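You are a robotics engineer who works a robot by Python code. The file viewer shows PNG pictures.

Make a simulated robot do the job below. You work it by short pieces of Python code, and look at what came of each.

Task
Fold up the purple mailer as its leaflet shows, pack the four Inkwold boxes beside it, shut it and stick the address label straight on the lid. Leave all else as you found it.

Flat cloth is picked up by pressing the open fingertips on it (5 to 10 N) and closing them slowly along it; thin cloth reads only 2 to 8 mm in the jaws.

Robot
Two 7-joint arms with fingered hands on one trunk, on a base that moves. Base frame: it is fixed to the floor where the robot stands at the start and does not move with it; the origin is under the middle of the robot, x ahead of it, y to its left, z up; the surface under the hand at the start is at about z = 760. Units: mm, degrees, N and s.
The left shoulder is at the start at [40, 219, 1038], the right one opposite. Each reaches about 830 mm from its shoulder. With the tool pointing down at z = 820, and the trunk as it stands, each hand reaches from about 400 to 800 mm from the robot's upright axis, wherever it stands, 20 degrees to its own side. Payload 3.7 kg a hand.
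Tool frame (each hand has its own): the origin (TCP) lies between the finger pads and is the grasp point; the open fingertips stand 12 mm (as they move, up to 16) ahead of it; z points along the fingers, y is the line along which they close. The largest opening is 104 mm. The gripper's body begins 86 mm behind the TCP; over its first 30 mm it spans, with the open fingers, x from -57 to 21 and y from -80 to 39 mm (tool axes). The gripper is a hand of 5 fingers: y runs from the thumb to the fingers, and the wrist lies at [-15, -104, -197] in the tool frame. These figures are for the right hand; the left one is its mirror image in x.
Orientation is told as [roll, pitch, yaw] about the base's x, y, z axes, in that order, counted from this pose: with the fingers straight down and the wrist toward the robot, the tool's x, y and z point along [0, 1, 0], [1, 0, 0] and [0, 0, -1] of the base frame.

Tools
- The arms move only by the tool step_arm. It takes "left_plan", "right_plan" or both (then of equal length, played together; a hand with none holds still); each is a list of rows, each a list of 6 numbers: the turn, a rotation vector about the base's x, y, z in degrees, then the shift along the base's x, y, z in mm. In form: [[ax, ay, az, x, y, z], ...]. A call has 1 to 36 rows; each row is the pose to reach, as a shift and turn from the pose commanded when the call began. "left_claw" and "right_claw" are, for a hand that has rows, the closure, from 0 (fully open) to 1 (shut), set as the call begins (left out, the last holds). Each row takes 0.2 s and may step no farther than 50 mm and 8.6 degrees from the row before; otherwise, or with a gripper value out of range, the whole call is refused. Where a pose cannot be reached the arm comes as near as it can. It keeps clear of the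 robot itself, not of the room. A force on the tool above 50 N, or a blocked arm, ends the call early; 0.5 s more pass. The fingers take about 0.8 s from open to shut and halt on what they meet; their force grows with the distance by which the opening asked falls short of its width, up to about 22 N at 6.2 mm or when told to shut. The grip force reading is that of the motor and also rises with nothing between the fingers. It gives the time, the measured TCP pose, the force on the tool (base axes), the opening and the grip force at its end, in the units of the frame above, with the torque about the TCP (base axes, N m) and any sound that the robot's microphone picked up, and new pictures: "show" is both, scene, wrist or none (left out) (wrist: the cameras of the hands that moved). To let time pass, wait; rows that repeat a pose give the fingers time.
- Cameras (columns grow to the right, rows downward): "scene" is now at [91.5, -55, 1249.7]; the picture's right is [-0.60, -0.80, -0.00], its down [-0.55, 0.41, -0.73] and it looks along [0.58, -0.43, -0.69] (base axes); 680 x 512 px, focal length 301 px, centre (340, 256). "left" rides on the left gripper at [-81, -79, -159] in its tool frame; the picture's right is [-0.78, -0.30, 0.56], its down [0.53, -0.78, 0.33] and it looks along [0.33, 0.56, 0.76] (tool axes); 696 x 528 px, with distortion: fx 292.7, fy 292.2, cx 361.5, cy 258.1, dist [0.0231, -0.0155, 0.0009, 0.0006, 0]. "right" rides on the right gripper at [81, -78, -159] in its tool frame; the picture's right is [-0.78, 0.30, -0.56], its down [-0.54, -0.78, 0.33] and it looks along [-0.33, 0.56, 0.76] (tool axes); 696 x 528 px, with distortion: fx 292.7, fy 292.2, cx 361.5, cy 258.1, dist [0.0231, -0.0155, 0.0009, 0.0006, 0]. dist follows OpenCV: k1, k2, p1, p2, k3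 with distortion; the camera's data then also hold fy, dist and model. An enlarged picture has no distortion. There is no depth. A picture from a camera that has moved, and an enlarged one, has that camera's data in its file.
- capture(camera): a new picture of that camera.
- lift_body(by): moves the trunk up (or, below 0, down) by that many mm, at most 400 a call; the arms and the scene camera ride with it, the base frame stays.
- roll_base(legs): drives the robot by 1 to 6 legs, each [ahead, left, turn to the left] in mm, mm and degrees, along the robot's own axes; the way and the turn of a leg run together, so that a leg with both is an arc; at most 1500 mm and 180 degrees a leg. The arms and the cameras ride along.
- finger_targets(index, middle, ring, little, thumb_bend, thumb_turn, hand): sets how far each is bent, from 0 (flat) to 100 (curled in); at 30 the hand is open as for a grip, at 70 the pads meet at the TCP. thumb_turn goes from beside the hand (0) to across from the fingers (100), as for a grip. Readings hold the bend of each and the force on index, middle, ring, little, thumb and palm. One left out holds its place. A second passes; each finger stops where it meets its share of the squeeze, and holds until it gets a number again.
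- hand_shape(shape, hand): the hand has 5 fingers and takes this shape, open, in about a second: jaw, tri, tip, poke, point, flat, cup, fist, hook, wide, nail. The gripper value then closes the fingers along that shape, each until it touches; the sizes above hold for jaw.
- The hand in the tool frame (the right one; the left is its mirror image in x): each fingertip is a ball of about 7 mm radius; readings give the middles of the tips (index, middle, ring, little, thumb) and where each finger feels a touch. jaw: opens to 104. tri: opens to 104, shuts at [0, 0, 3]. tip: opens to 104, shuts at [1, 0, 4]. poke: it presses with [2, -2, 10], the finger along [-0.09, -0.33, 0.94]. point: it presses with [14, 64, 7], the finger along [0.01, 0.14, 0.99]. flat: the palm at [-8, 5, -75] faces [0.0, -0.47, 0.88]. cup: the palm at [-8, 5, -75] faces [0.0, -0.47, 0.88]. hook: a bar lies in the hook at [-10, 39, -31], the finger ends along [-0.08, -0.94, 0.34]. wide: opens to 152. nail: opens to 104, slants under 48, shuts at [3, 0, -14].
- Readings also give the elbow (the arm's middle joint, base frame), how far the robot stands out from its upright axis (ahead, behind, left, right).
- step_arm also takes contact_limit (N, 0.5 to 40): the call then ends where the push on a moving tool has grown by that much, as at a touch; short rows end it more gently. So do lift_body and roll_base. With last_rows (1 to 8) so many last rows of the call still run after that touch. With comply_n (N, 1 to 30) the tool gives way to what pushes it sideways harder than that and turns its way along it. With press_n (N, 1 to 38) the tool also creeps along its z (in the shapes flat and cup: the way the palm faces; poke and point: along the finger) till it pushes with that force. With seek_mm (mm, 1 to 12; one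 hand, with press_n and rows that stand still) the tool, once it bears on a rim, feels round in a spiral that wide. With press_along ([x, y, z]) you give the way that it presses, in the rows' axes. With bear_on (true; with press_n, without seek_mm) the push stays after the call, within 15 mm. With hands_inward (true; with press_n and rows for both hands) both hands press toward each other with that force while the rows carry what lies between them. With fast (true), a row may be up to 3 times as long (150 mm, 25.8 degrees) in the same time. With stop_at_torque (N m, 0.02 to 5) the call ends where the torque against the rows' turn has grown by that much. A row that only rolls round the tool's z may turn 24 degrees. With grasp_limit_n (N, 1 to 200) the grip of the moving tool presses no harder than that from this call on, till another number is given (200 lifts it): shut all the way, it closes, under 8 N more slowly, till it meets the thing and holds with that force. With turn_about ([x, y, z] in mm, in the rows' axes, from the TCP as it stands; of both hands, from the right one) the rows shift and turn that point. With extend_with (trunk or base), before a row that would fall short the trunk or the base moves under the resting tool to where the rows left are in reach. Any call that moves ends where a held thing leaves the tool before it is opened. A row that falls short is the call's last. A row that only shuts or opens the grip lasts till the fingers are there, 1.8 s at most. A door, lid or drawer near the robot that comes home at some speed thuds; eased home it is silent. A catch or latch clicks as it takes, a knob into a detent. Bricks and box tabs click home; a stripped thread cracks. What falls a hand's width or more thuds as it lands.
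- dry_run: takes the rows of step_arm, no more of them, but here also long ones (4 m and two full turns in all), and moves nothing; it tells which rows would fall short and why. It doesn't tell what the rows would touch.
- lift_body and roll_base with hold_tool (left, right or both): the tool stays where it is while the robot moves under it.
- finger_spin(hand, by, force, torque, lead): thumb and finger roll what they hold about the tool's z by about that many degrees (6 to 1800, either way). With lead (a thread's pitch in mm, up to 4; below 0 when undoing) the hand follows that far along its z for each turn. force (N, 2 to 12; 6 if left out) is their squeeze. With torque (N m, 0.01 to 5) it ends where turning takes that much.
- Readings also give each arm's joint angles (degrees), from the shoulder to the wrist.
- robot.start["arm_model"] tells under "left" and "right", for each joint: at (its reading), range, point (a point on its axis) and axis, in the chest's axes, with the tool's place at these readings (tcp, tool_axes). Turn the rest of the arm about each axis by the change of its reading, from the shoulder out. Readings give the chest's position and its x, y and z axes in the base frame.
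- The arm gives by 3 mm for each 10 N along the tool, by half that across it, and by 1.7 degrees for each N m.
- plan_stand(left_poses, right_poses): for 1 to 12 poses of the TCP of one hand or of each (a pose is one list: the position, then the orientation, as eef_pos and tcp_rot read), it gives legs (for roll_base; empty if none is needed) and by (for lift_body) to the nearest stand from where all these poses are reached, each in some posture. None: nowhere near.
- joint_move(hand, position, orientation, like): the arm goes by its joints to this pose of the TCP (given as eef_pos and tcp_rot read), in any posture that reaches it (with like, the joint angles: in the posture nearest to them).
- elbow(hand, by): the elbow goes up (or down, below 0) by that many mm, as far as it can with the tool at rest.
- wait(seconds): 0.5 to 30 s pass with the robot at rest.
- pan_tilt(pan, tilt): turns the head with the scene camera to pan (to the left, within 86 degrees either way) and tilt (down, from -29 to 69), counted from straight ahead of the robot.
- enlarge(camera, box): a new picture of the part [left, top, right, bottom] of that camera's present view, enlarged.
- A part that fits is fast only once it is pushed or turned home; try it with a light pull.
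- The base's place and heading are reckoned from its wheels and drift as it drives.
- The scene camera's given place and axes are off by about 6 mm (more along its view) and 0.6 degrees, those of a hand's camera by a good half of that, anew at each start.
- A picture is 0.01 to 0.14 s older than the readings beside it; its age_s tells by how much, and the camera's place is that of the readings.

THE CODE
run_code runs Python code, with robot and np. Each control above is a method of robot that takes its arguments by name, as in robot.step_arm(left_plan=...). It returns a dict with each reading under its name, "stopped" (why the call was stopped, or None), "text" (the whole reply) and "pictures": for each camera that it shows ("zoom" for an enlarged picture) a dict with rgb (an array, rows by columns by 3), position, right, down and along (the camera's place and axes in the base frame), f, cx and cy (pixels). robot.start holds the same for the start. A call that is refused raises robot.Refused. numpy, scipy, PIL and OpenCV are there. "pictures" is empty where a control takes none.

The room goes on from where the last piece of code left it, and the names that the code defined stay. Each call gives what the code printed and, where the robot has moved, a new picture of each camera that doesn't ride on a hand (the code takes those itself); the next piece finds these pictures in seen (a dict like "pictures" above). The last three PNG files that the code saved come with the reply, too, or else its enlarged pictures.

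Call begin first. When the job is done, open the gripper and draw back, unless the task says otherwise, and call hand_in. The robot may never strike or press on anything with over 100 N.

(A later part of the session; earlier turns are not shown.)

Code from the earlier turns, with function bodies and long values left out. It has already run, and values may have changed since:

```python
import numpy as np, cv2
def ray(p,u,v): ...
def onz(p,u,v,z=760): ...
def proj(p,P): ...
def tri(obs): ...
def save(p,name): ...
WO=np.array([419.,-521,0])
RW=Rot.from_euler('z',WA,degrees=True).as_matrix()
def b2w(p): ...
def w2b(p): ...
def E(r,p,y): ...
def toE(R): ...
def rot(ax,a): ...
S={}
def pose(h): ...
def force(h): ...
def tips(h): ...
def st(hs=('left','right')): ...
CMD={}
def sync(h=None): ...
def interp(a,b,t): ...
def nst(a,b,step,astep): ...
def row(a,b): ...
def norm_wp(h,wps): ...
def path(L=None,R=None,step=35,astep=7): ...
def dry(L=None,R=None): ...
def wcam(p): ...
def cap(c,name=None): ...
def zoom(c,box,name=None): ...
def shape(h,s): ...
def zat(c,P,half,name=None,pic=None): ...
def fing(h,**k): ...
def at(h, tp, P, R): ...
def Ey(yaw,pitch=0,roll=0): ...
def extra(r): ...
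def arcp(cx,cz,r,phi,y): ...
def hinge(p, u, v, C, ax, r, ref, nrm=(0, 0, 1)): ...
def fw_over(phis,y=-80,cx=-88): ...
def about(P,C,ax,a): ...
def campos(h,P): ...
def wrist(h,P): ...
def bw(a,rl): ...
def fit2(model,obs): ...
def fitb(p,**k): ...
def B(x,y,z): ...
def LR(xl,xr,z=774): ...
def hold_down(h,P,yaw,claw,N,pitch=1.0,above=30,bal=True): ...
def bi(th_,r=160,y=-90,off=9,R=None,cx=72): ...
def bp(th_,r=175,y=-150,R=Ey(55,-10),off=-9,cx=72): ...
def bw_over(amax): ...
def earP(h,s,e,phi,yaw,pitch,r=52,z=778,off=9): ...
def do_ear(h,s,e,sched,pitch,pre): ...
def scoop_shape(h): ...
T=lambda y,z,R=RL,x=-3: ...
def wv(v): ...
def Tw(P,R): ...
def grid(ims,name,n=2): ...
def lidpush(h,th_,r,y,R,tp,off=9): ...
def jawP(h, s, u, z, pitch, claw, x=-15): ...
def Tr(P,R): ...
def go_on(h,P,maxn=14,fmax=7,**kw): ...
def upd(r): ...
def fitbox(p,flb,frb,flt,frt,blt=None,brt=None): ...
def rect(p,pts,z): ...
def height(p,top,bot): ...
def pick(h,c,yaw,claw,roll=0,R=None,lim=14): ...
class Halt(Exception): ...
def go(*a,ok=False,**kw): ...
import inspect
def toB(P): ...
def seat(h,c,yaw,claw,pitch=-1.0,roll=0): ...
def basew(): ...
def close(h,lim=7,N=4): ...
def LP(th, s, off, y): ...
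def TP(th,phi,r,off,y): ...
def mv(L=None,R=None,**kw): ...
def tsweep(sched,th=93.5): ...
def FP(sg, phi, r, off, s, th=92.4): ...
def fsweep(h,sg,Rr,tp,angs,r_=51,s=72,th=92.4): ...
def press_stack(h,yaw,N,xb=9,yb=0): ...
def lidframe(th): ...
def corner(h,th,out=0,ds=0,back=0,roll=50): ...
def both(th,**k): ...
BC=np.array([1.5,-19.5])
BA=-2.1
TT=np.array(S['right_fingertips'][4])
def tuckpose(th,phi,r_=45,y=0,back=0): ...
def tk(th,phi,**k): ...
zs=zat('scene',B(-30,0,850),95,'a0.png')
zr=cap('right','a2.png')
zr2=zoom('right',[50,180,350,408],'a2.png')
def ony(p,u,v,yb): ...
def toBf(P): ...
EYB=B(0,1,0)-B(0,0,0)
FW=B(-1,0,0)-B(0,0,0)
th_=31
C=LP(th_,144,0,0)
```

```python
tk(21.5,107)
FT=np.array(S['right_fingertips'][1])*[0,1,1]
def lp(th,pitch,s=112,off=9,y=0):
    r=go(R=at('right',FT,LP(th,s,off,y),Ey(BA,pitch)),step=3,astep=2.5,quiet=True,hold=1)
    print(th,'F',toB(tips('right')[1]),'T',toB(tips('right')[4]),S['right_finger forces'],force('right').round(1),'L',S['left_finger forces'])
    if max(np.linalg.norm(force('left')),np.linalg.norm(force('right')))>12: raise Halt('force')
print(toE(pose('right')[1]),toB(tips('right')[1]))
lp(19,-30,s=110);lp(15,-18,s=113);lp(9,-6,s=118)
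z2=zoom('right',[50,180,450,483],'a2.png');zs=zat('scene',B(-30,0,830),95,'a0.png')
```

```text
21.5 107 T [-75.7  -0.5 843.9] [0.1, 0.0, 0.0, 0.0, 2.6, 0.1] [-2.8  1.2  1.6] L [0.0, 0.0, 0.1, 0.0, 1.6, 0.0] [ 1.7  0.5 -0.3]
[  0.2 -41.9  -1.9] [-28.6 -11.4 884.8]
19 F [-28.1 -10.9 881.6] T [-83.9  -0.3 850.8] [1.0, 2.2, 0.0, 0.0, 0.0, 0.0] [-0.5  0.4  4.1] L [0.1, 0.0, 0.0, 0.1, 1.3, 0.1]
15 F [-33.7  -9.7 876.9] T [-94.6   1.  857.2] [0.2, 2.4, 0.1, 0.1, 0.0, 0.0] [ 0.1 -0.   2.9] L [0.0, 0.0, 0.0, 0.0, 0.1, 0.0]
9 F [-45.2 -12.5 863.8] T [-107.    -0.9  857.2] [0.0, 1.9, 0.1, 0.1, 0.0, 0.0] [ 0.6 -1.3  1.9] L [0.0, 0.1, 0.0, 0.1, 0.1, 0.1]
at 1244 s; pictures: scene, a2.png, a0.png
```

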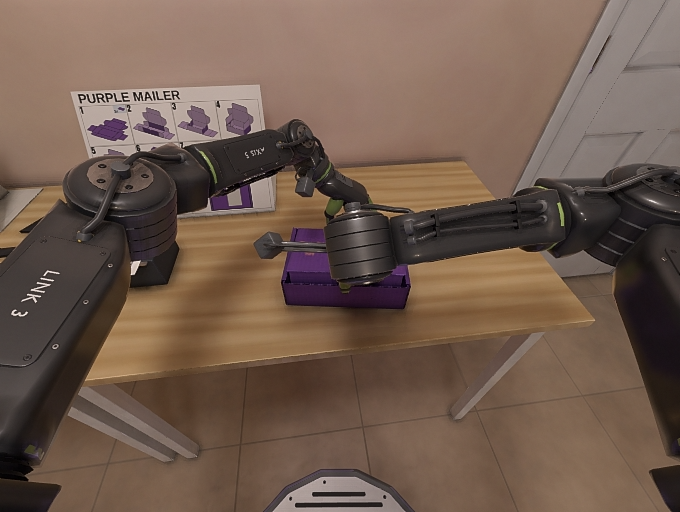

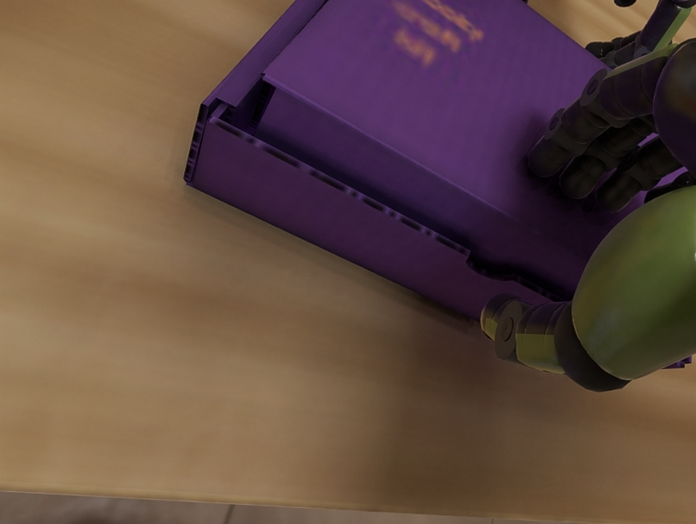

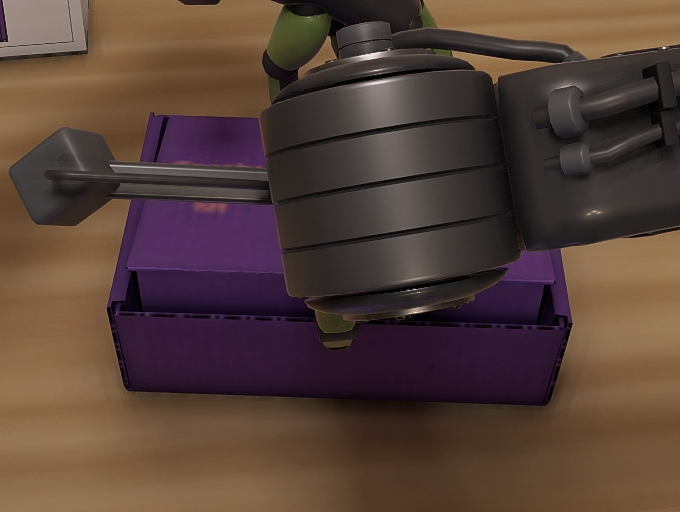

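```python
for th in (5,2,0,-1.5,-3):
    lp(th,-3,s=122)
    if sum(S['right_finger forces'][:4])>7: break
z2=zoom('right',[50,180,450,483],'a2.png');zl=cap('left','a1.png')
```

```text
5 F [-50.8 -11.3 857.4] T [-112.1    0.5  853.7] [0.1, 1.4, 0.0, 0.0, 0.0, 0.0] [ 0.2 -0.5  0.7] L [0.0, 0.1, 0.0, 0.1, 0.1, 0.1]
2 F [-50.6 -10.8 850.4] T [-113.4    0.1  847.7] [0.0, 1.7, 0.0, 0.1, 0.0, 0.1] [0.8 0.5 1.4] L [0.0, 0.1, 0.0, 0.1, 0.0, 0.0]
0 F [-51.7 -11.3 845.4] T [-114.5   -0.4  842.7] [0.3, 0.9, 0.0, 0.0, 0.1, 0.1] [-1.  -0.1  0.8] L [0.0, 0.0, 0.1, 0.0, 0.0, 0.0]
-1.5 F [-48.8  -9.7 843.8] T [-112.5    0.8  840.2] [1.4, 0.4, 0.1, 0.0, 0.0, 0.0] [-0.5  0.4  1.9] L [0.0, 0.1, 0.1, 0.1, 0.1, 0.0]
-3 F [-49.6 -12.5 840.2] T [-111.9   -1.2  836.3] [1.4, 1.4, 0.0, 0.0, 0.0, 0.1] [0.3 0.7 2.1] L [0.0, 0.0, 0.1, 0.0, 0.1, 0.0]
at 1249 s; pictures: scene, a2.png, a1.png
```

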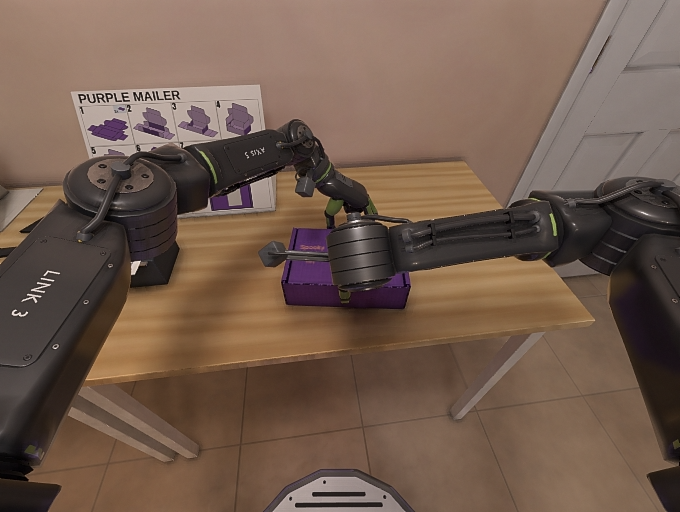

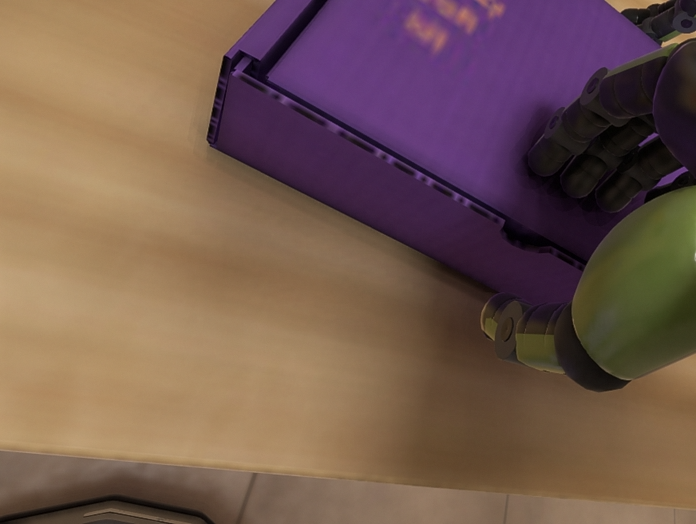

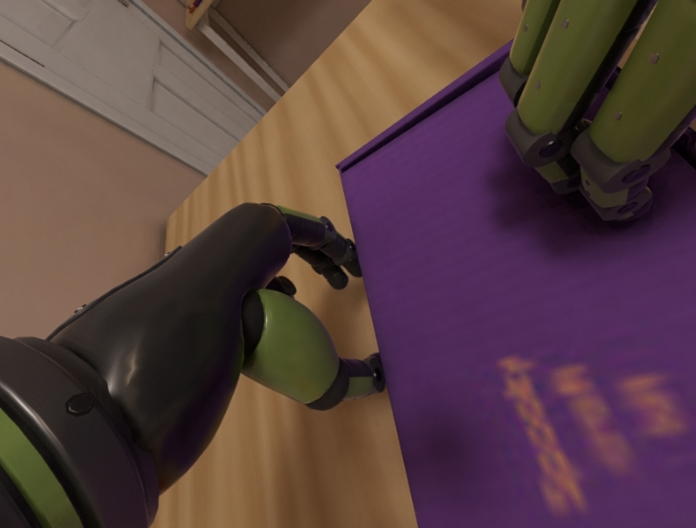

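```python
for th in (-4.5,-6,-7.5):
    lp(th,-3,s=122)
    if sum(S['right_finger forces'][:4])>6.5: break
z1=zoom('right',[120,180,420,408],'a0.png')
upd(robot.wait(seconds=1.5))
for th in (-4,-2,0,3,8):
    lp(th,-3,s=122)
z2=zoom('right',[120,180,420,408],'a2.png');zl=cap('left','a1.png')
```

```text
-4.5 F [-50.9 -10.4 840. ] T [-112.3    0.3  836.5] [1.6, 6.3, 0.0, 0.0, 0.1, 0.0] [ 0.  -0.8  7.5] L [0.0, 0.1, 0.0, 0.1, 0.0, 0.0]
-4 F [-49.9 -11.1 839.6] T [-112.6    0.1  836.4] [0.9, 3.9, 0.1, 0.0, 0.0, 0.1] [-1.1 -0.6  5.3] L [0.1, 0.0, 0.0, 0.1, 0.0, 0.0]
-2 F [-50.2 -10.2 839.9] T [-113.2    0.4  837.9] [0.0, 0.1, 0.1, 0.0, 0.1, 0.0] [-0.6  0.2  0.9] L [0.0, 0.0, 0.0, 0.0, 0.0, 0.0]
0 F [-49.8 -12.4 845.4] T [-112.7   -0.8  842.8] [0.1, 0.0, 0.1, 0.0, 0.0, 0.0] [0.1 0.1 0.5] L [0.1, 0.0, 0.1, 0.0, 0.1, 0.0]
3 F [-49.5 -11.  851.2] T [-112.4    0.6  848.6] [0.0, 0.0, 0.0, 0.0, 0.1, 0.1] [0.6 0.  0.2] L [0.0, 0.0, 0.0, 0.0, 0.1, 0.0]
8 F [-48.  -13.  861.8] T [-110.8   -1.4  859.1] [0.0, 0.1, 0.0, 0.1, 0.0, 0.0] [ 0.8  0.5 -0.3] L [0.0, 0.1, 0.1, 0.0, 0.0, 0.0]
at 1256 s; pictures: scene, a0.png, a2.png, a1.png
```

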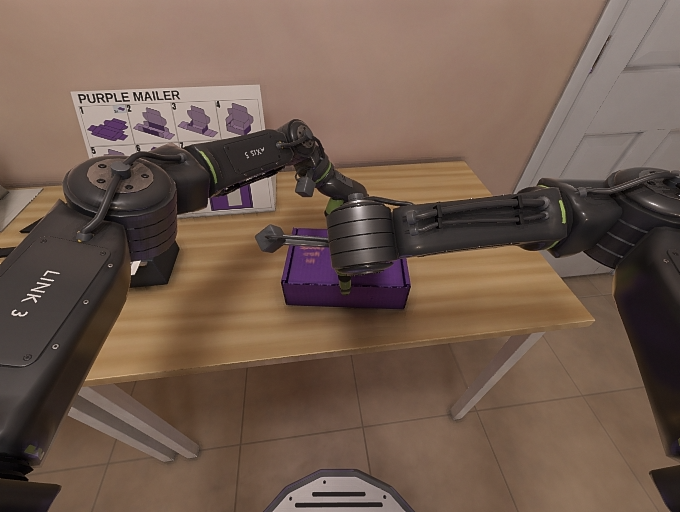

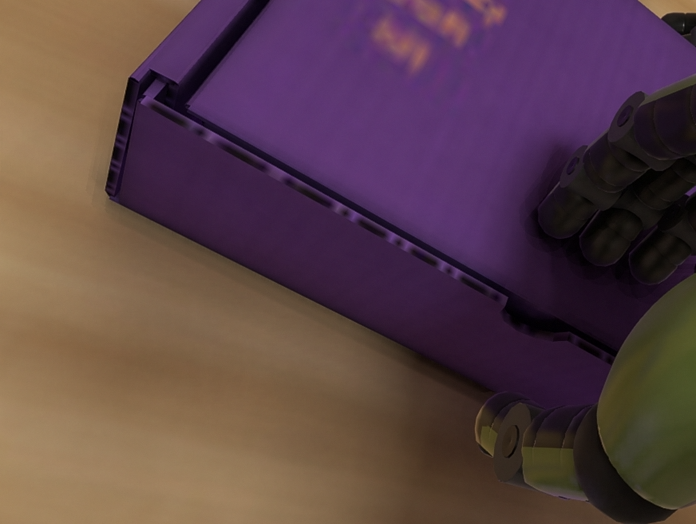

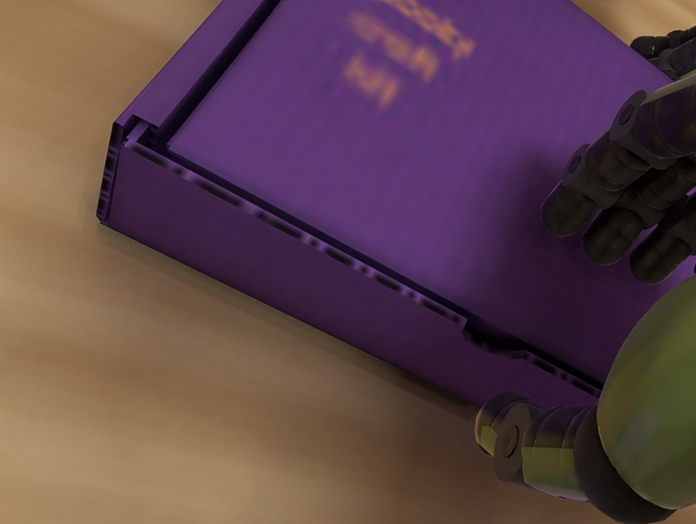

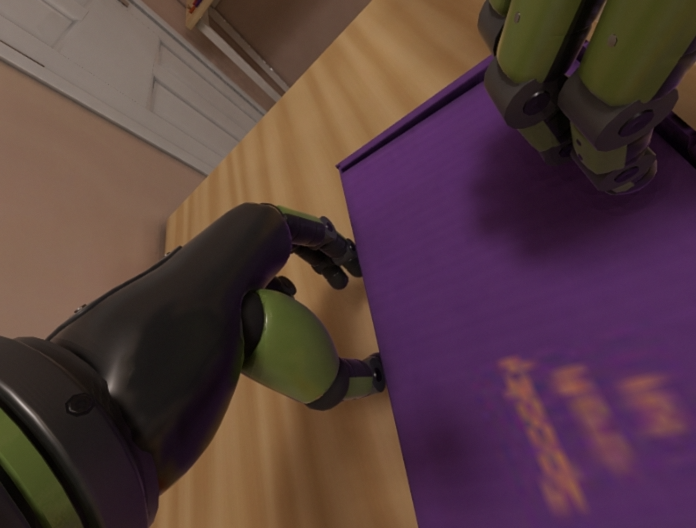

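```python
Rp=Ey(BA,-32)
r=mv(R=[at('right',TT,B(-112,-15,850),Ey(BA,-20)),at('right',TT,B(-100,-15,818),Rp)],step=10,quiet=True)
print([toB(t) for t in tips('right')])
for x in (-92,-88,-85,-82,-79,-76):
    r=go(R=at('right',TT,B(x,-15,818),Rp),step=2,quiet=True,hold=1)
    print(x,toB(tips('right')[4]),S['right_finger forces'],S['left_finger forces'],toB(tips('left')[4]))
    if S['right_finger forces'][4]>5: break
z1=zoom('right',[50,180,450,483],'a0.png')
r=go(R=at('right',TT,B(-100,-15,820),Rp),step=4,quiet=True,hold=1)
z2=zoom('right',[50,180,450,483],'a1.png')
```

```text
[array([-47.5,  -9.2, 849.2]), array([-47.3, -26.3, 849.4]), array([-48.4, -42. , 853.4]), array([-53.1, -57.8, 864.6]), array([-101.2,  -14.6,  817. ])]
-92 [-92.8 -14.  816.6] [0.0, 0.0, 0.0, 0.1, 0.0, 0.1] [0.1, 0.0, 0.0, 0.0, 0.0, 0.1] [ 84.1  33.2 813.8]
-88 [-89.2 -13.9 818.3] [0.1, 0.0, 0.1, 0.0, 0.3, 0.0] [0.1, 0.0, 0.0, 0.0, 0.1, 0.0] [ 84.1  33.3 813.8]
-85 [-85.5 -13.8 816.9] [0.0, 0.1, 0.0, 0.0, 0.7, 0.0] [0.1, 0.1, 0.0, 0.0, 0.0, 0.1] [ 84.   33.4 813.8]
-82 [-83.3 -14.1 817.1] [0.0, 0.0, 0.0, 0.1, 1.5, 0.0] [0.2, 0.0, 0.0, 0.0, 0.7, 0.0] [ 85.   33.7 816.5]
-79 [-80.5 -13.9 818.4] [0.0, 0.1, 0.0, 0.1, 3.2, 0.1] [0.6, 0.1, 0.1, 0.0, 2.0, 0.1] [ 85.2  33.8 816.6]
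-76 [-77.9 -15.  817.8] [0.1, 0.0, 0.0, 0.0, 5.1, 0.0] [1.1, 0.0, 0.1, 0.0, 3.2, 0.1] [ 83.3  34.1 815.8]
at 1265 s; pictures: scene, a0.png, a1.png
```

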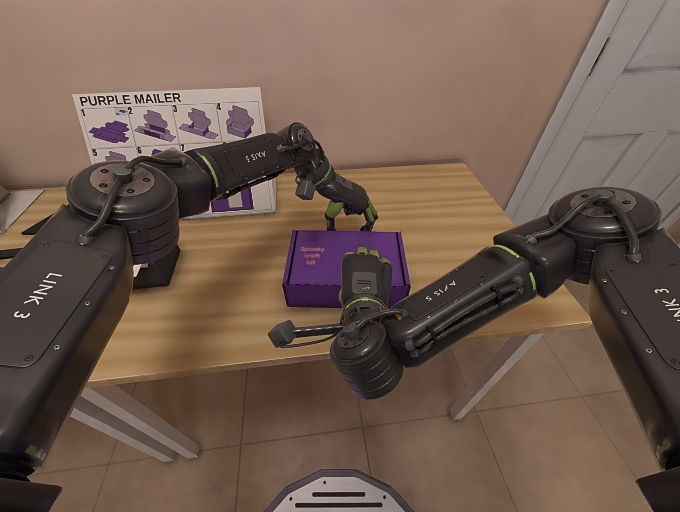

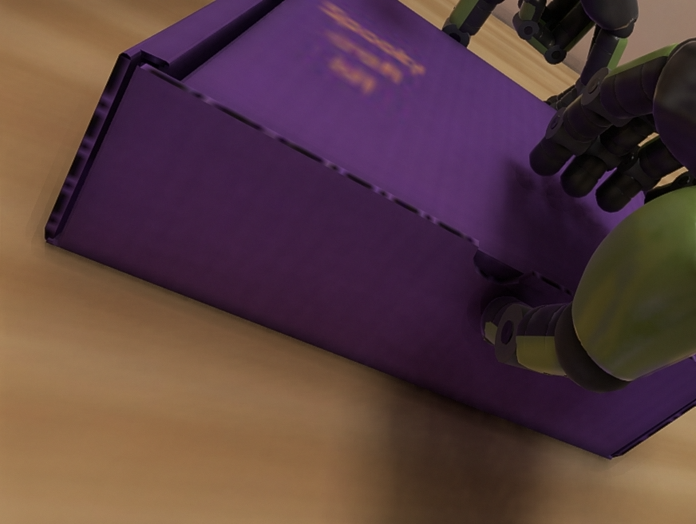

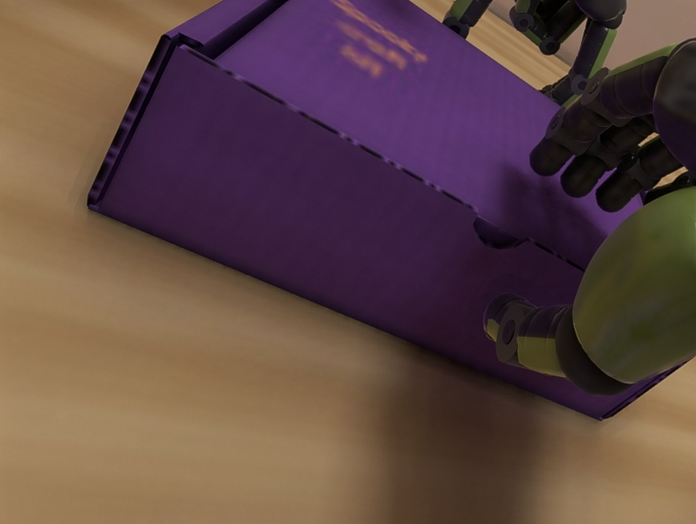

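```python
r=mv(R=[(CMD['right'][0]+[-10,0,70],Ey(0,-10)),([-20,-260,920],Ey(60,0))],quiet=True)
r=mv(L=[(CMD['left'][0]+[10,0,0],None),(B(100,10,890),None),(B(60,200,920),Ey(-60,0))],quiet=True)
zs=zat('scene',B(0,0,810),80,'a0.png')
zd=zoom('scene',[80,210,200,300],'a1.png')
zl=cap('left','a2.png')
```

```text
at 1272 s; pictures: scene, a0.png, a1.png, a2.png
```

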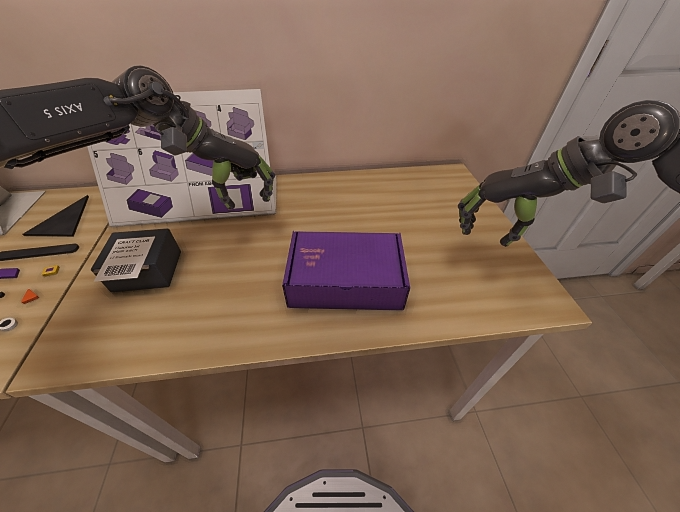

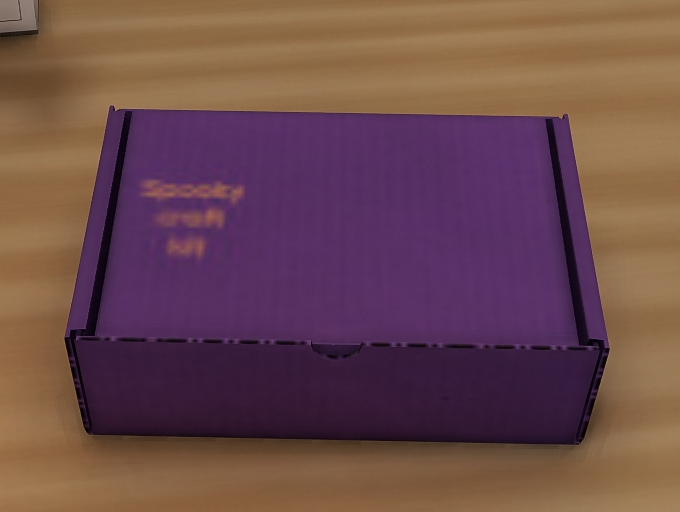

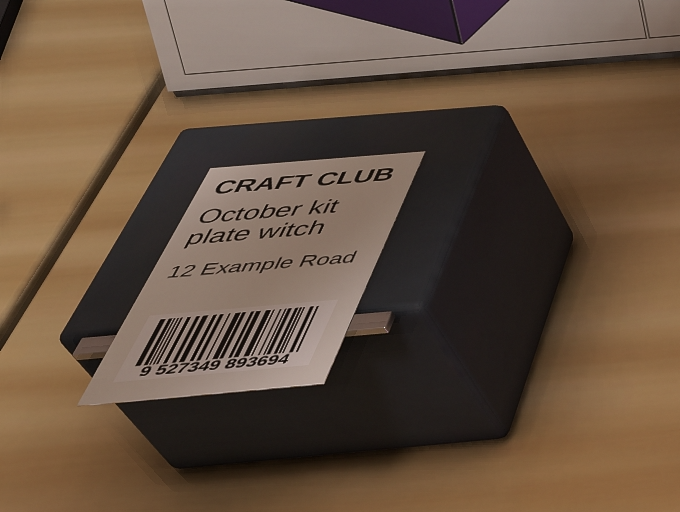

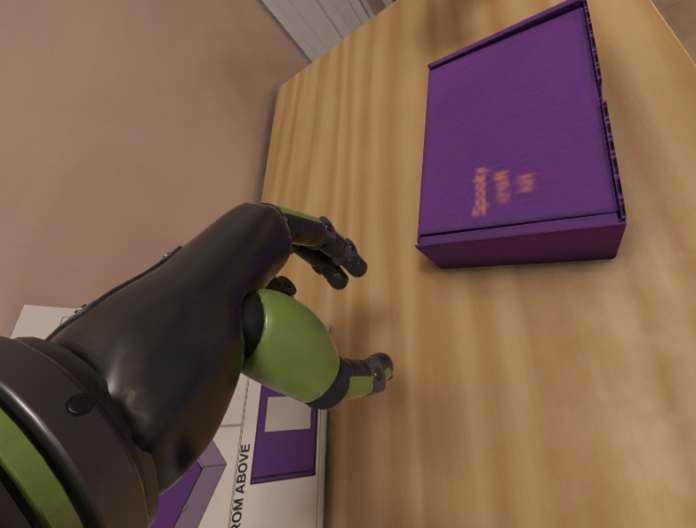

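```python
r=mv(L=[([-20,300,960],Ey(-30,0)),([-40,470,960],Ey(0,0))],quiet=True);st('left')
zl=cap('left','a1.png')
zl2=zat('left',[-20,410,835],120,'a2.png')
zf=zoom('scene',[185,175,275,243],'a0.png')
```

```text
left p [-39.3 469.7 959.2] e [0.2 0.  0.1] F [0.2 1.1 1.1] w 52.3 ff [0.0, 0.0, 0.1, 0.0, 0.0, 0.1] j [  47   45   11   93 -136  110  173]
at 1277 s; pictures: scene, a1.png, a2.png, a0.png
```

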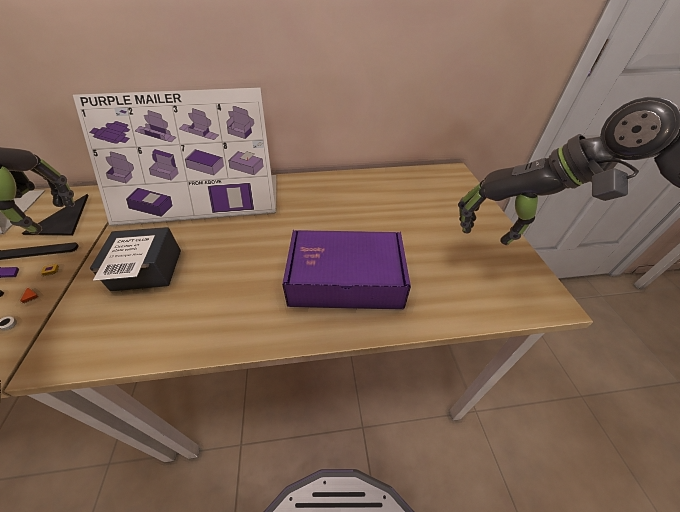

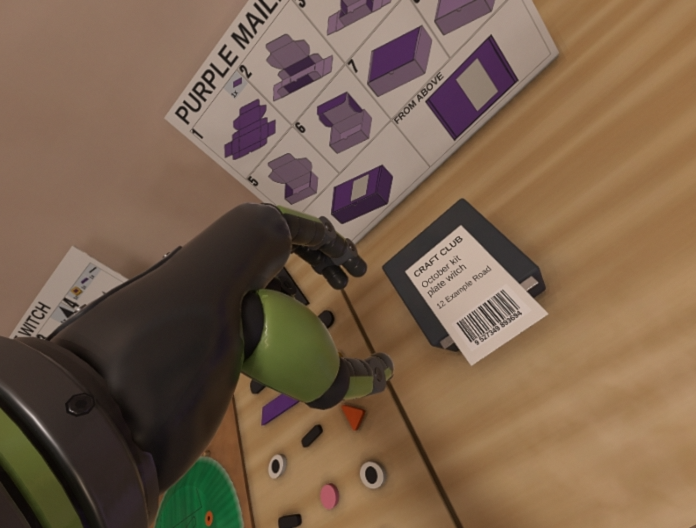

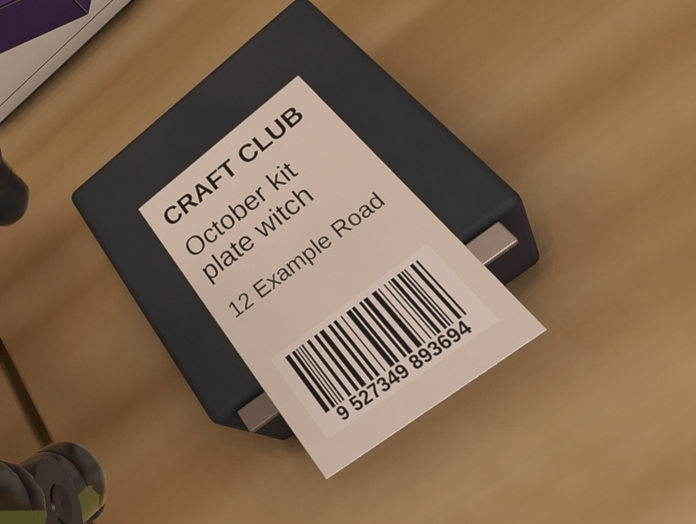

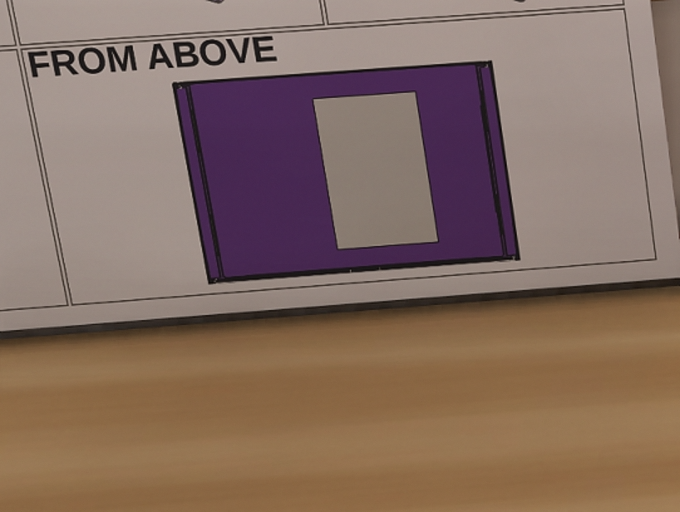

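```python
import cv2
zd=zoom('scene',[80,210,200,300],'a1.png')
H=cv2.getPerspectiveTransform(np.float32([[173,83],[492,61],[520,260],[209,284]]),np.float32([[76.5,115],[76.5,-115],[-76.5,-115],[-76.5,115]]))
q=cv2.perspectiveTransform(np.float32([[[313,99],[415,91],[439,241],[337,249]]]),H)[0];print(q.round(1),q.mean(0))
zf2=zat('left',[215,230,800],70,'a0.png')
```

```text
[[ 57.5  17.8]
 [ 58.2 -56.3]
 [-57.  -57.3]
 [-57.1  18.1]] [  0.4  -19.44]
at 1277 s; pictures: a1.png, a0.png
```

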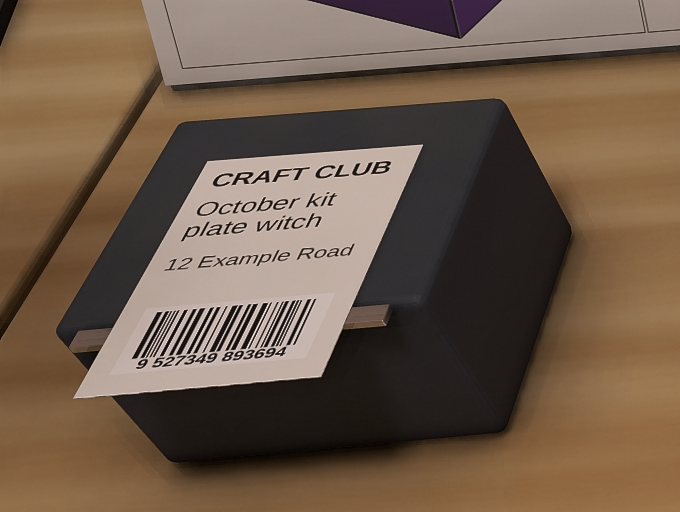

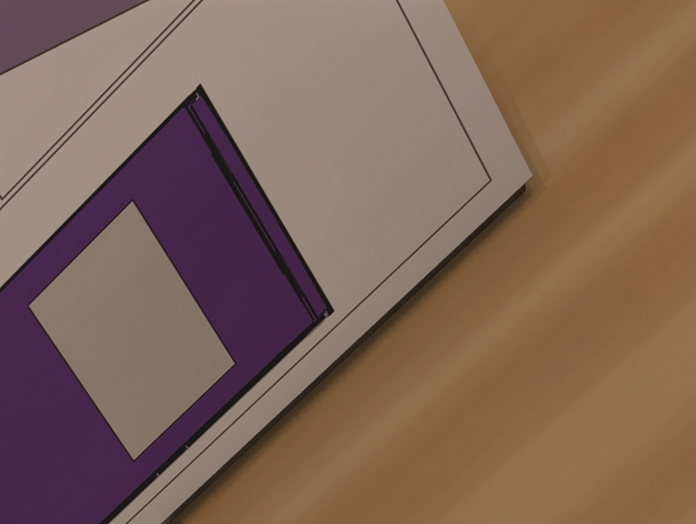

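```python
LC=[]
for a,b in [((139,209),(207,161)),((299,76),(423,145)),((547,329),(323,376)),((327,479),(74,398))]:
    P,e=tri([(zl2,*a),(zd,*b)]);LC.append(P);print(P.round(1),np.round(e,1))
LC=np.array(LC);print([np.linalg.norm(LC[i]-LC[(i+1)%4]).round(1) for i in range(4)])
for nm,a,b in [('plate R',(517,240),(385,318)),('plate L',(247,428),(70,345)),('disp base fr',(539,259),(505,431)),('disp top br',(303,0),(499,99))]:
    P,e=tri([(zl2,*a),(zd,*b)]);print(nm,P.round(1),np.round(e,1))
for z in (818,822,826,830): print(z,rect(zl2,[(139,209),(299,76),(547,329),(327,479)],z))
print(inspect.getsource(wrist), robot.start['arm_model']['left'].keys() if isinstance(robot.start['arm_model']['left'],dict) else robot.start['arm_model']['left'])
```

```text
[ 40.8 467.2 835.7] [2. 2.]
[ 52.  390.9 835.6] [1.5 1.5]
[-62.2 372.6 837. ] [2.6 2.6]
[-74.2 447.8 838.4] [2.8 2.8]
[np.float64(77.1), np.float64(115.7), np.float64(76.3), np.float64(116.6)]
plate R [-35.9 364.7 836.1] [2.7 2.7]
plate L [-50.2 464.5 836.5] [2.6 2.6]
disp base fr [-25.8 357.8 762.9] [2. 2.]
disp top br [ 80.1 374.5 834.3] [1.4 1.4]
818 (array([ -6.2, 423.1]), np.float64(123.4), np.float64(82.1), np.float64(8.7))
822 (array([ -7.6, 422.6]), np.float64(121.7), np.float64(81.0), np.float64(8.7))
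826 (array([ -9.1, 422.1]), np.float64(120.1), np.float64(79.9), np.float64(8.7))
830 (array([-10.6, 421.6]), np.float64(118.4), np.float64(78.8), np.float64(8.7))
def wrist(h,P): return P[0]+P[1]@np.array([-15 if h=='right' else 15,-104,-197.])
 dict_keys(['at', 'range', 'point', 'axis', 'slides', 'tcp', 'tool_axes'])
at 1277 s; pictures: none, as the robot has not moved
```

```python
r=mv(L=([-80,380,1040],Ey(-15,-10)),quiet=True);st('left')
def w2b(P): return WO+np.array(P,float)@RW.T
print(w2b(pose('left')[0]),S['left_eef_pos'])
r=upd(robot.joint_move(hand='left',position=list(w2b([-70,380,1030])),orientation=[0,-30,0-32.3],like=[75,65,-76,125,35,-55,60]))
sync('left');st('left');print(S['left_elbow'],b2w(S['left_elbow']))
hd=np.array([np.cos(np.radians(8.9)),np.sin(np.radians(8.9)),0])
NE=(LC[2]+LC[3])/2;PP=NE+12*hd;print(PP)
RP=Ey(8.9,-68);MT=np.array([0,0,3.5])
dry(L=[at('left',MT,PP-50*hd+[0,0,60],RP),at('left',MT,PP-40*hd,RP),at('left',MT,PP,RP),at('left',MT,PP-30*hd+[0,0,50],Ey(8.9,-85)),at('left',MT,B(-45,-20,900),Ey(-2,-85)),at('left',MT,B(-42,-20,865),Ey(-2,-70))])
```

```text
!! far off {'left': np.float64(80.95565280177266)}
  >> left hand out of reach, approached as far as the arm can: row 2 (row 2: joint 6, 7 at its end (1 is at the shoulder); short by 19.0 mm and 2.0 degrees)
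Traceback (most recent call last):
  File "code206", line 1, in <module>
    r=mv(L=([-80,380,1040],Ey(-15,-10)),quiet=True);st('left')
  File "code171", line 6, in mv
    if not r['stopped'] and np.linalg.norm(pose(h)[0]-tg[h])>12: raise Halt('fell short '+h)
                                                                 ^^^^^^^^^^^^^^^^^^^^^^^^^^^
Halt: fell short left
at 1277 s; pictures: scene
```

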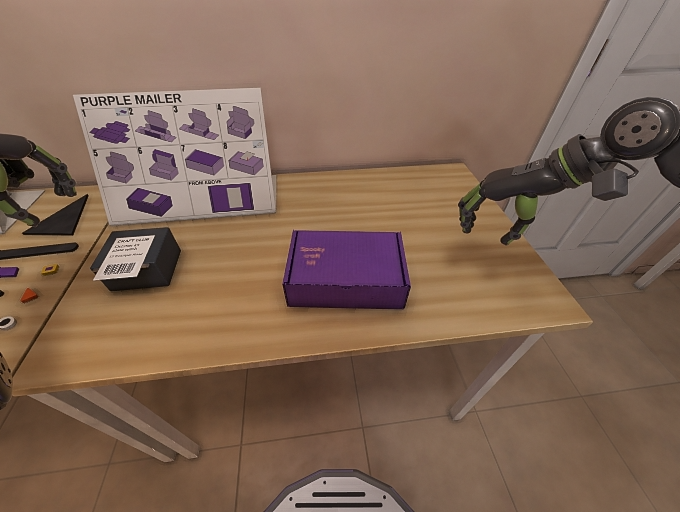

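```python
st('left');print(b2w(S['left_elbow']))
def w2b(P): return WO+np.array(P,float)@RW.T
print(w2b(pose('left')[0]),S['left_eef_pos'])
r=upd(robot.roll_base(legs=[[-150,0,0]]));print(r['stopped'],basew())
sync('left');sync('right')
r=upd(robot.joint_move(hand='left',position=list(w2b([-190,400,1010])),orientation=[0,-30,0-32.3],like=[75,65,-76,125,35,-55,60]))
sync('left');sync('right');st();print(b2w(S['left_elbow']))
```

```text
left p [-53.7 438.2 990.3] e [-0.3 -3.7 -5.7] F [ 0.5 -0.5 -0.3] w 52.4 ff [0.1, 0.0, 0.1, 0.0, 0.1, 0.0] j [  49   43   14   99 -132  115  172]
[-301.4   426.43  922.7 ]
[ 607.8 -121.9  990.3] [607.8, -121.9, 990.3]
None (np.float64(-665.4843725782013), np.float64(-20.943969399278142), 1.6999999999999957)
left p [-190.4  402.2 1010.4] e [  0.3 -30.    0. ] F [0.6 1.1 0.1] w 52.4 ff [0.0, 0.0, 0.0, 0.1, 0.1, 0.1] j [ 55  96 -40 119  65 -42  38]
right p [-170.4 -263.8  921.9] e [ 0.1 -0.1 60.1] F [ 0.3 -0.1 -0.4] w 48.5 ff [0.1, 0.1, 0.0, 0.0, 0.1, 0.1] j [ 98  64 -88  97 111 -66 -27]
[-651.74  513.5  1071.7 ]
at 1286 s; pictures: scene
```

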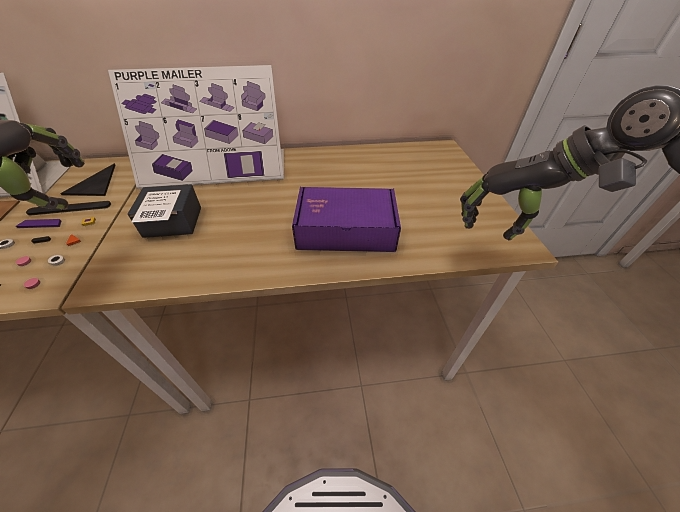

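```python
r=upd(robot.roll_base(legs=[[95,55,0]]));print(r['stopped'],basew())
sync('left');sync('right');st()
hd=np.array([np.cos(np.radians(8.9)),np.sin(np.radians(8.9)),0])
NE=(LC[2]+LC[3])/2;PP=NE+12*hd;print(PP)
RP=Ey(8.9,-68);MT=np.array([0,0,3.5])
dry(L=[at('left',MT,PP-50*hd+[0,0,60],RP),at('left',MT,PP-40*hd,RP),at('left',MT,PP,RP),at('left',MT,PP-30*hd+[0,0,50],Ey(8.9,-85)),at('left',MT,B(-45,-20,900),Ey(-2,-85)),at('left',MT,B(-42,-20,865),Ey(-2,-70))])
r=mv(L=[at('left',MT,PP-55*hd+[0,0,90],Ey(8.9,-55))],lc=0.68)
zl=cap('left','a1.png');zs=zat('scene',PP,70,'a0.png')
```

```text
None (np.float64(-574.792628836397), np.float64(37.335423331522655), 1.5999999999999979)
left p [ -94.8  458.1 1008.5] e [ -0.1 -29.9  -0.2] F [ 0.5 -0.   0.7] w 52.4 ff [0.0, 0.0, 0.0, 0.0, 0.0, 0.0] j [ 55  96 -40 119  65 -41  38]
right p [ -75.9 -206.1  920. ] e [ 0.1  0.  60. ] F [-0.1 -0.1  0.8] w 48.5 ff [0.1, 0.1, 0.0, 0.0, 0.0, 0.1] j [ 98  64 -88  97 111 -66 -27]
[-56.3  412.05 837.71]
every row is in reach
left fingertips at the last pose, as now bent (base frame): [[368.0, -545.0, 897.0], [377.0, -531.0, 898.0], [330.0, -479.0, 880.0], [330.0, -466.0, 881.0], [353.0, -525.0, 835.0]]
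left p [-113.6  403.   930.3] e [  0.6 -55.    8.4] F [ 0.1 -0.8  0.3] w 33.3 ff [0.2, 0.1, 0.0, 0.0, 0.0, 0.1] j [ 52  92 -76 138 -30 -58 111]
at 1290 s; pictures: scene, a1.png, a0.png
```

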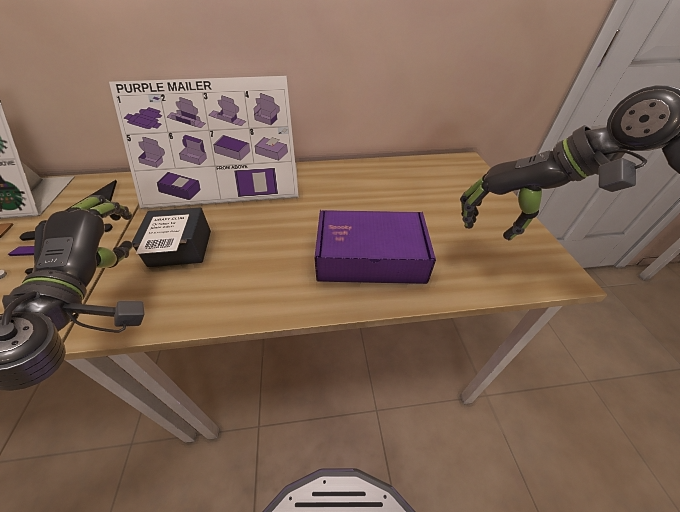

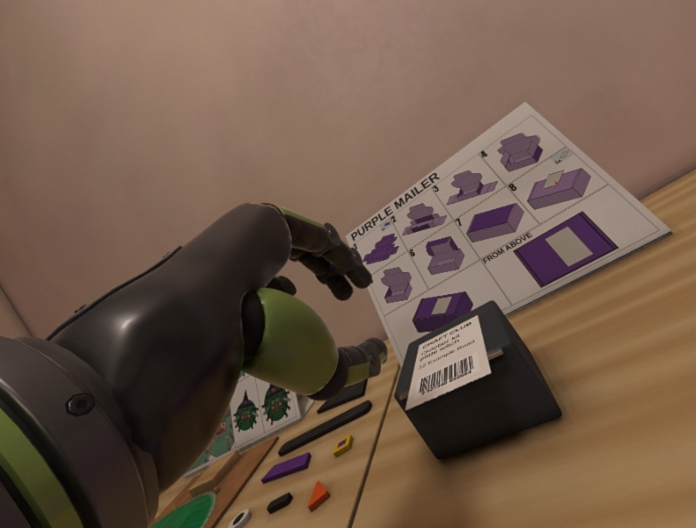

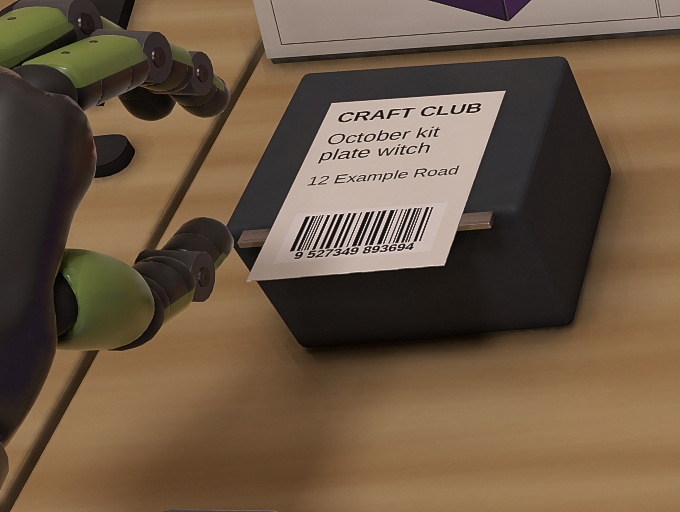

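```python
za=zoom('left',[380,285,540,406],'a0.png')
r=mv(L=[at('left',MT,PP-42*hd+[0,0,30],RP),at('left',MT,PP-35*hd+[0,0,2],RP)],step=15)
zb=zat('left',PP+10*hd,85,'a1.png');zs=cap('scene')
zc=cap('left','a2.png')
```

```text
left p [-96.1 404.7 842.1] e [ -0.9 -68.   10. ] F [ 0.7 -0.4  0.2] w 33.3 ff [0.1, 0.1, 0.1, 0.1, 0.1, 0.1] j [ 44  77 -89 120 -64 -74 130]
at 1293 s; pictures: scene, a0.png, a1.png, a2.png
```

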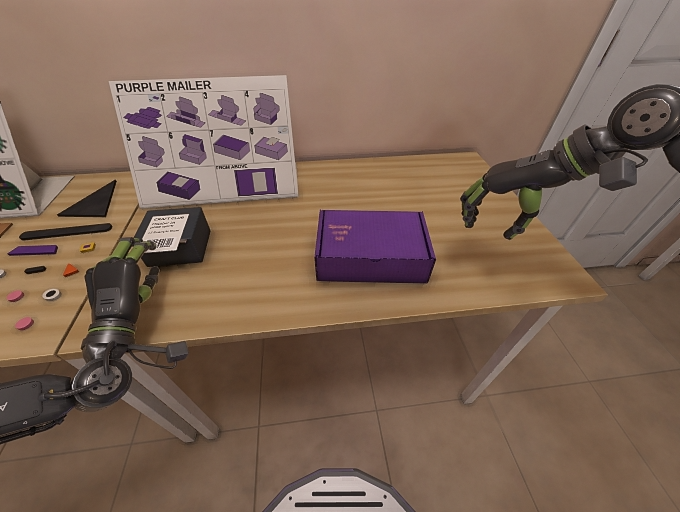

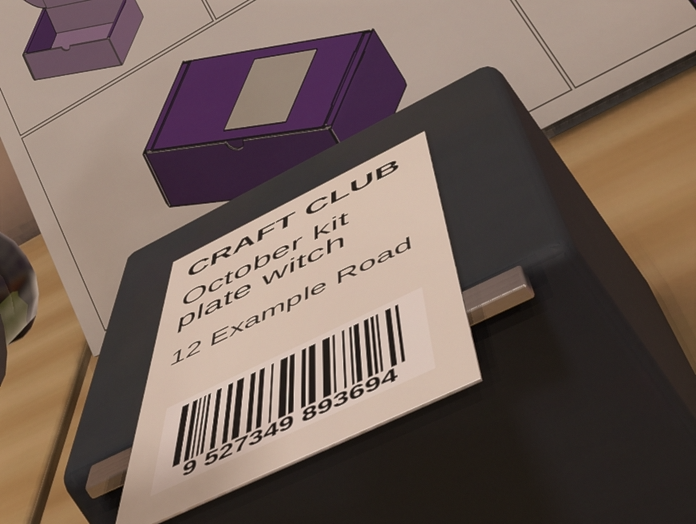

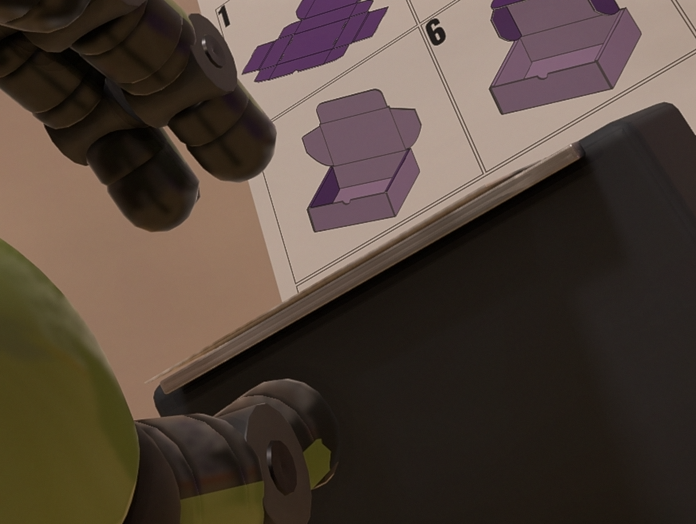

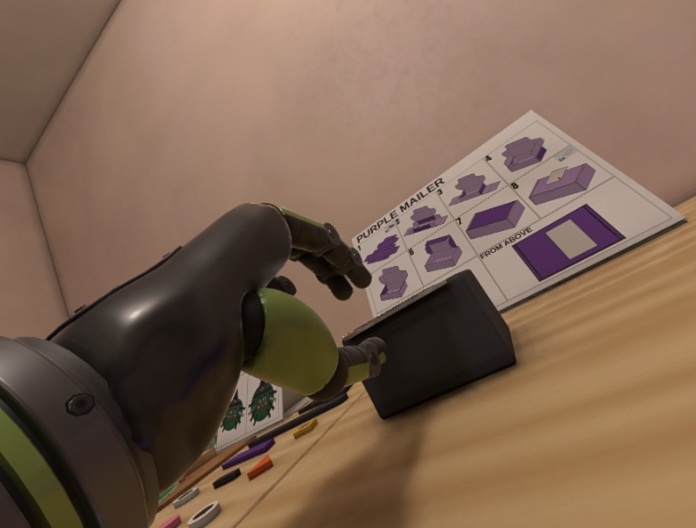

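```python
print(zb['position'])
print(tri([(za,117,524),(zb,143,382)]),tri([(za,482,380),(zb,487,176)]),tri([(za,532,290),(zb,580,152)]))
for z in (836,837,838):
    Q=[onz(za,*uv,z).round(1) for uv in [(174,261),(426,131),(482,380),(117,524)]];print(z,Q,rect(za,[(174,261),(426,131),(482,380),(117,524)],z))
print(tips('left'))
```

```text
[-256.5  295.7  829.7]
(array([-72.66, 450.35, 837.72]), [1.8694685916159408, 1.8694685916159635]) (array([-65.77, 372.16, 838.08]), [0.3215840845738005, 0.32158408457374904]) (array([-36.57, 365.2 , 834.46]), [0.052056443202855844, 0.0520564432028842])
836 [array([ 46. , 469.9, 836. ]), array([ 56.6, 391.8, 836. ]), array([-62.3, 373.8, 836. ]), array([-68.2, 451.4, 836. ])] (array([ -7. , 421.7]), np.float64(117.9), np.float64(78.3), np.float64(8.9))
837 [array([ 43.3, 468.4, 837. ]), array([ 53.8, 391. , 837. ]), array([-64. , 373.2, 837. ]), array([-69.9, 450.1, 837. ])] (array([ -9.2, 420.7]), np.float64(117.0), np.float64(77.7), np.float64(8.9))
838 [array([ 40.7, 467. , 838. ]), array([ 51.1, 390.2, 838. ]), array([-65.8, 372.5, 838. ]), array([-71.6, 448.8, 838. ])] (array([-11.4, 419.6]), np.float64(116.0), np.float64(77.0), np.float64(8.9))
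[[ -82.73  397.63  862.72]
 [ -85.44  415.73  862.86]
 [-152.43  420.88  855.93]
 [-161.26  431.92  857.59]
 [-102.09  403.25  818.37]]
at 1293 s; pictures: none, as the robot has not moved
```

```python
PP=np.array([-56.5,412.4,838.3])
r=mv(L=at('left',MT,PP-3*hd,RP),step=8,tol=1.0)
r=go(L=(None,),lc=0.86,hold=3,quiet=True)
r=mv(L=at('left',MT,PP,RP),step=4,tol=1.0)
print(tips('left')[[0,1,4]])
za=zat('left',PP+10*hd,85,'a0.png')
r=go(L=(None,),lc=1.0,hold=5,grasp_limit_n=10)
print(tips('left')[[0,1,4]])
zb=zat('left',PP+10*hd,85,'a1.png');zs=zat('scene',PP+30*hd,55,'a2.png')
```

```text
left p [-62.1 411.6 839.5] e [  0.1 -67.9   8.8] F [ 1.  -0.1  0.2] w 33.3 ff [0.1, 0.0, 0.0, 0.1, 0.0, 0.2] j [ 46  74 -87 114 -62 -69 131]
left p [-60.6 411.7 839.8] e [  0.  -68.    8.9] F [-1.1 -0.2 -0.5] w 15.2 ff [0.0, 0.0, 0.1, 0.1, 0.0, 0.0] j [ 46  74 -86 113 -62 -69 131]
[[-50.79 404.97 851.3 ]
 [-53.29 421.79 851.36]
 [-63.45 411.09 825.34]]
  >> left_touch: [[-8.0, -0.4, 4.6], [7.6, -0.1, 6.4], -, -, [0.6, -3.5, -0.8]]
left p [-60.8 411.7 840. ] e [  0.1 -68.    8.8] F [-0.5 -0.5  1. ] w 1.9 ff [3.6, 4.2, 0.0, 0.0, 7.5, 0.0] j [ 46  74 -86 113 -62 -69 131]
[[-54.81 404.55 843.12]
 [-57.69 421.01 842.92]
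 [-61.5  411.51 832.63]]
at 1299 s; pictures: scene, a0.png, a1.png, a2.png
```

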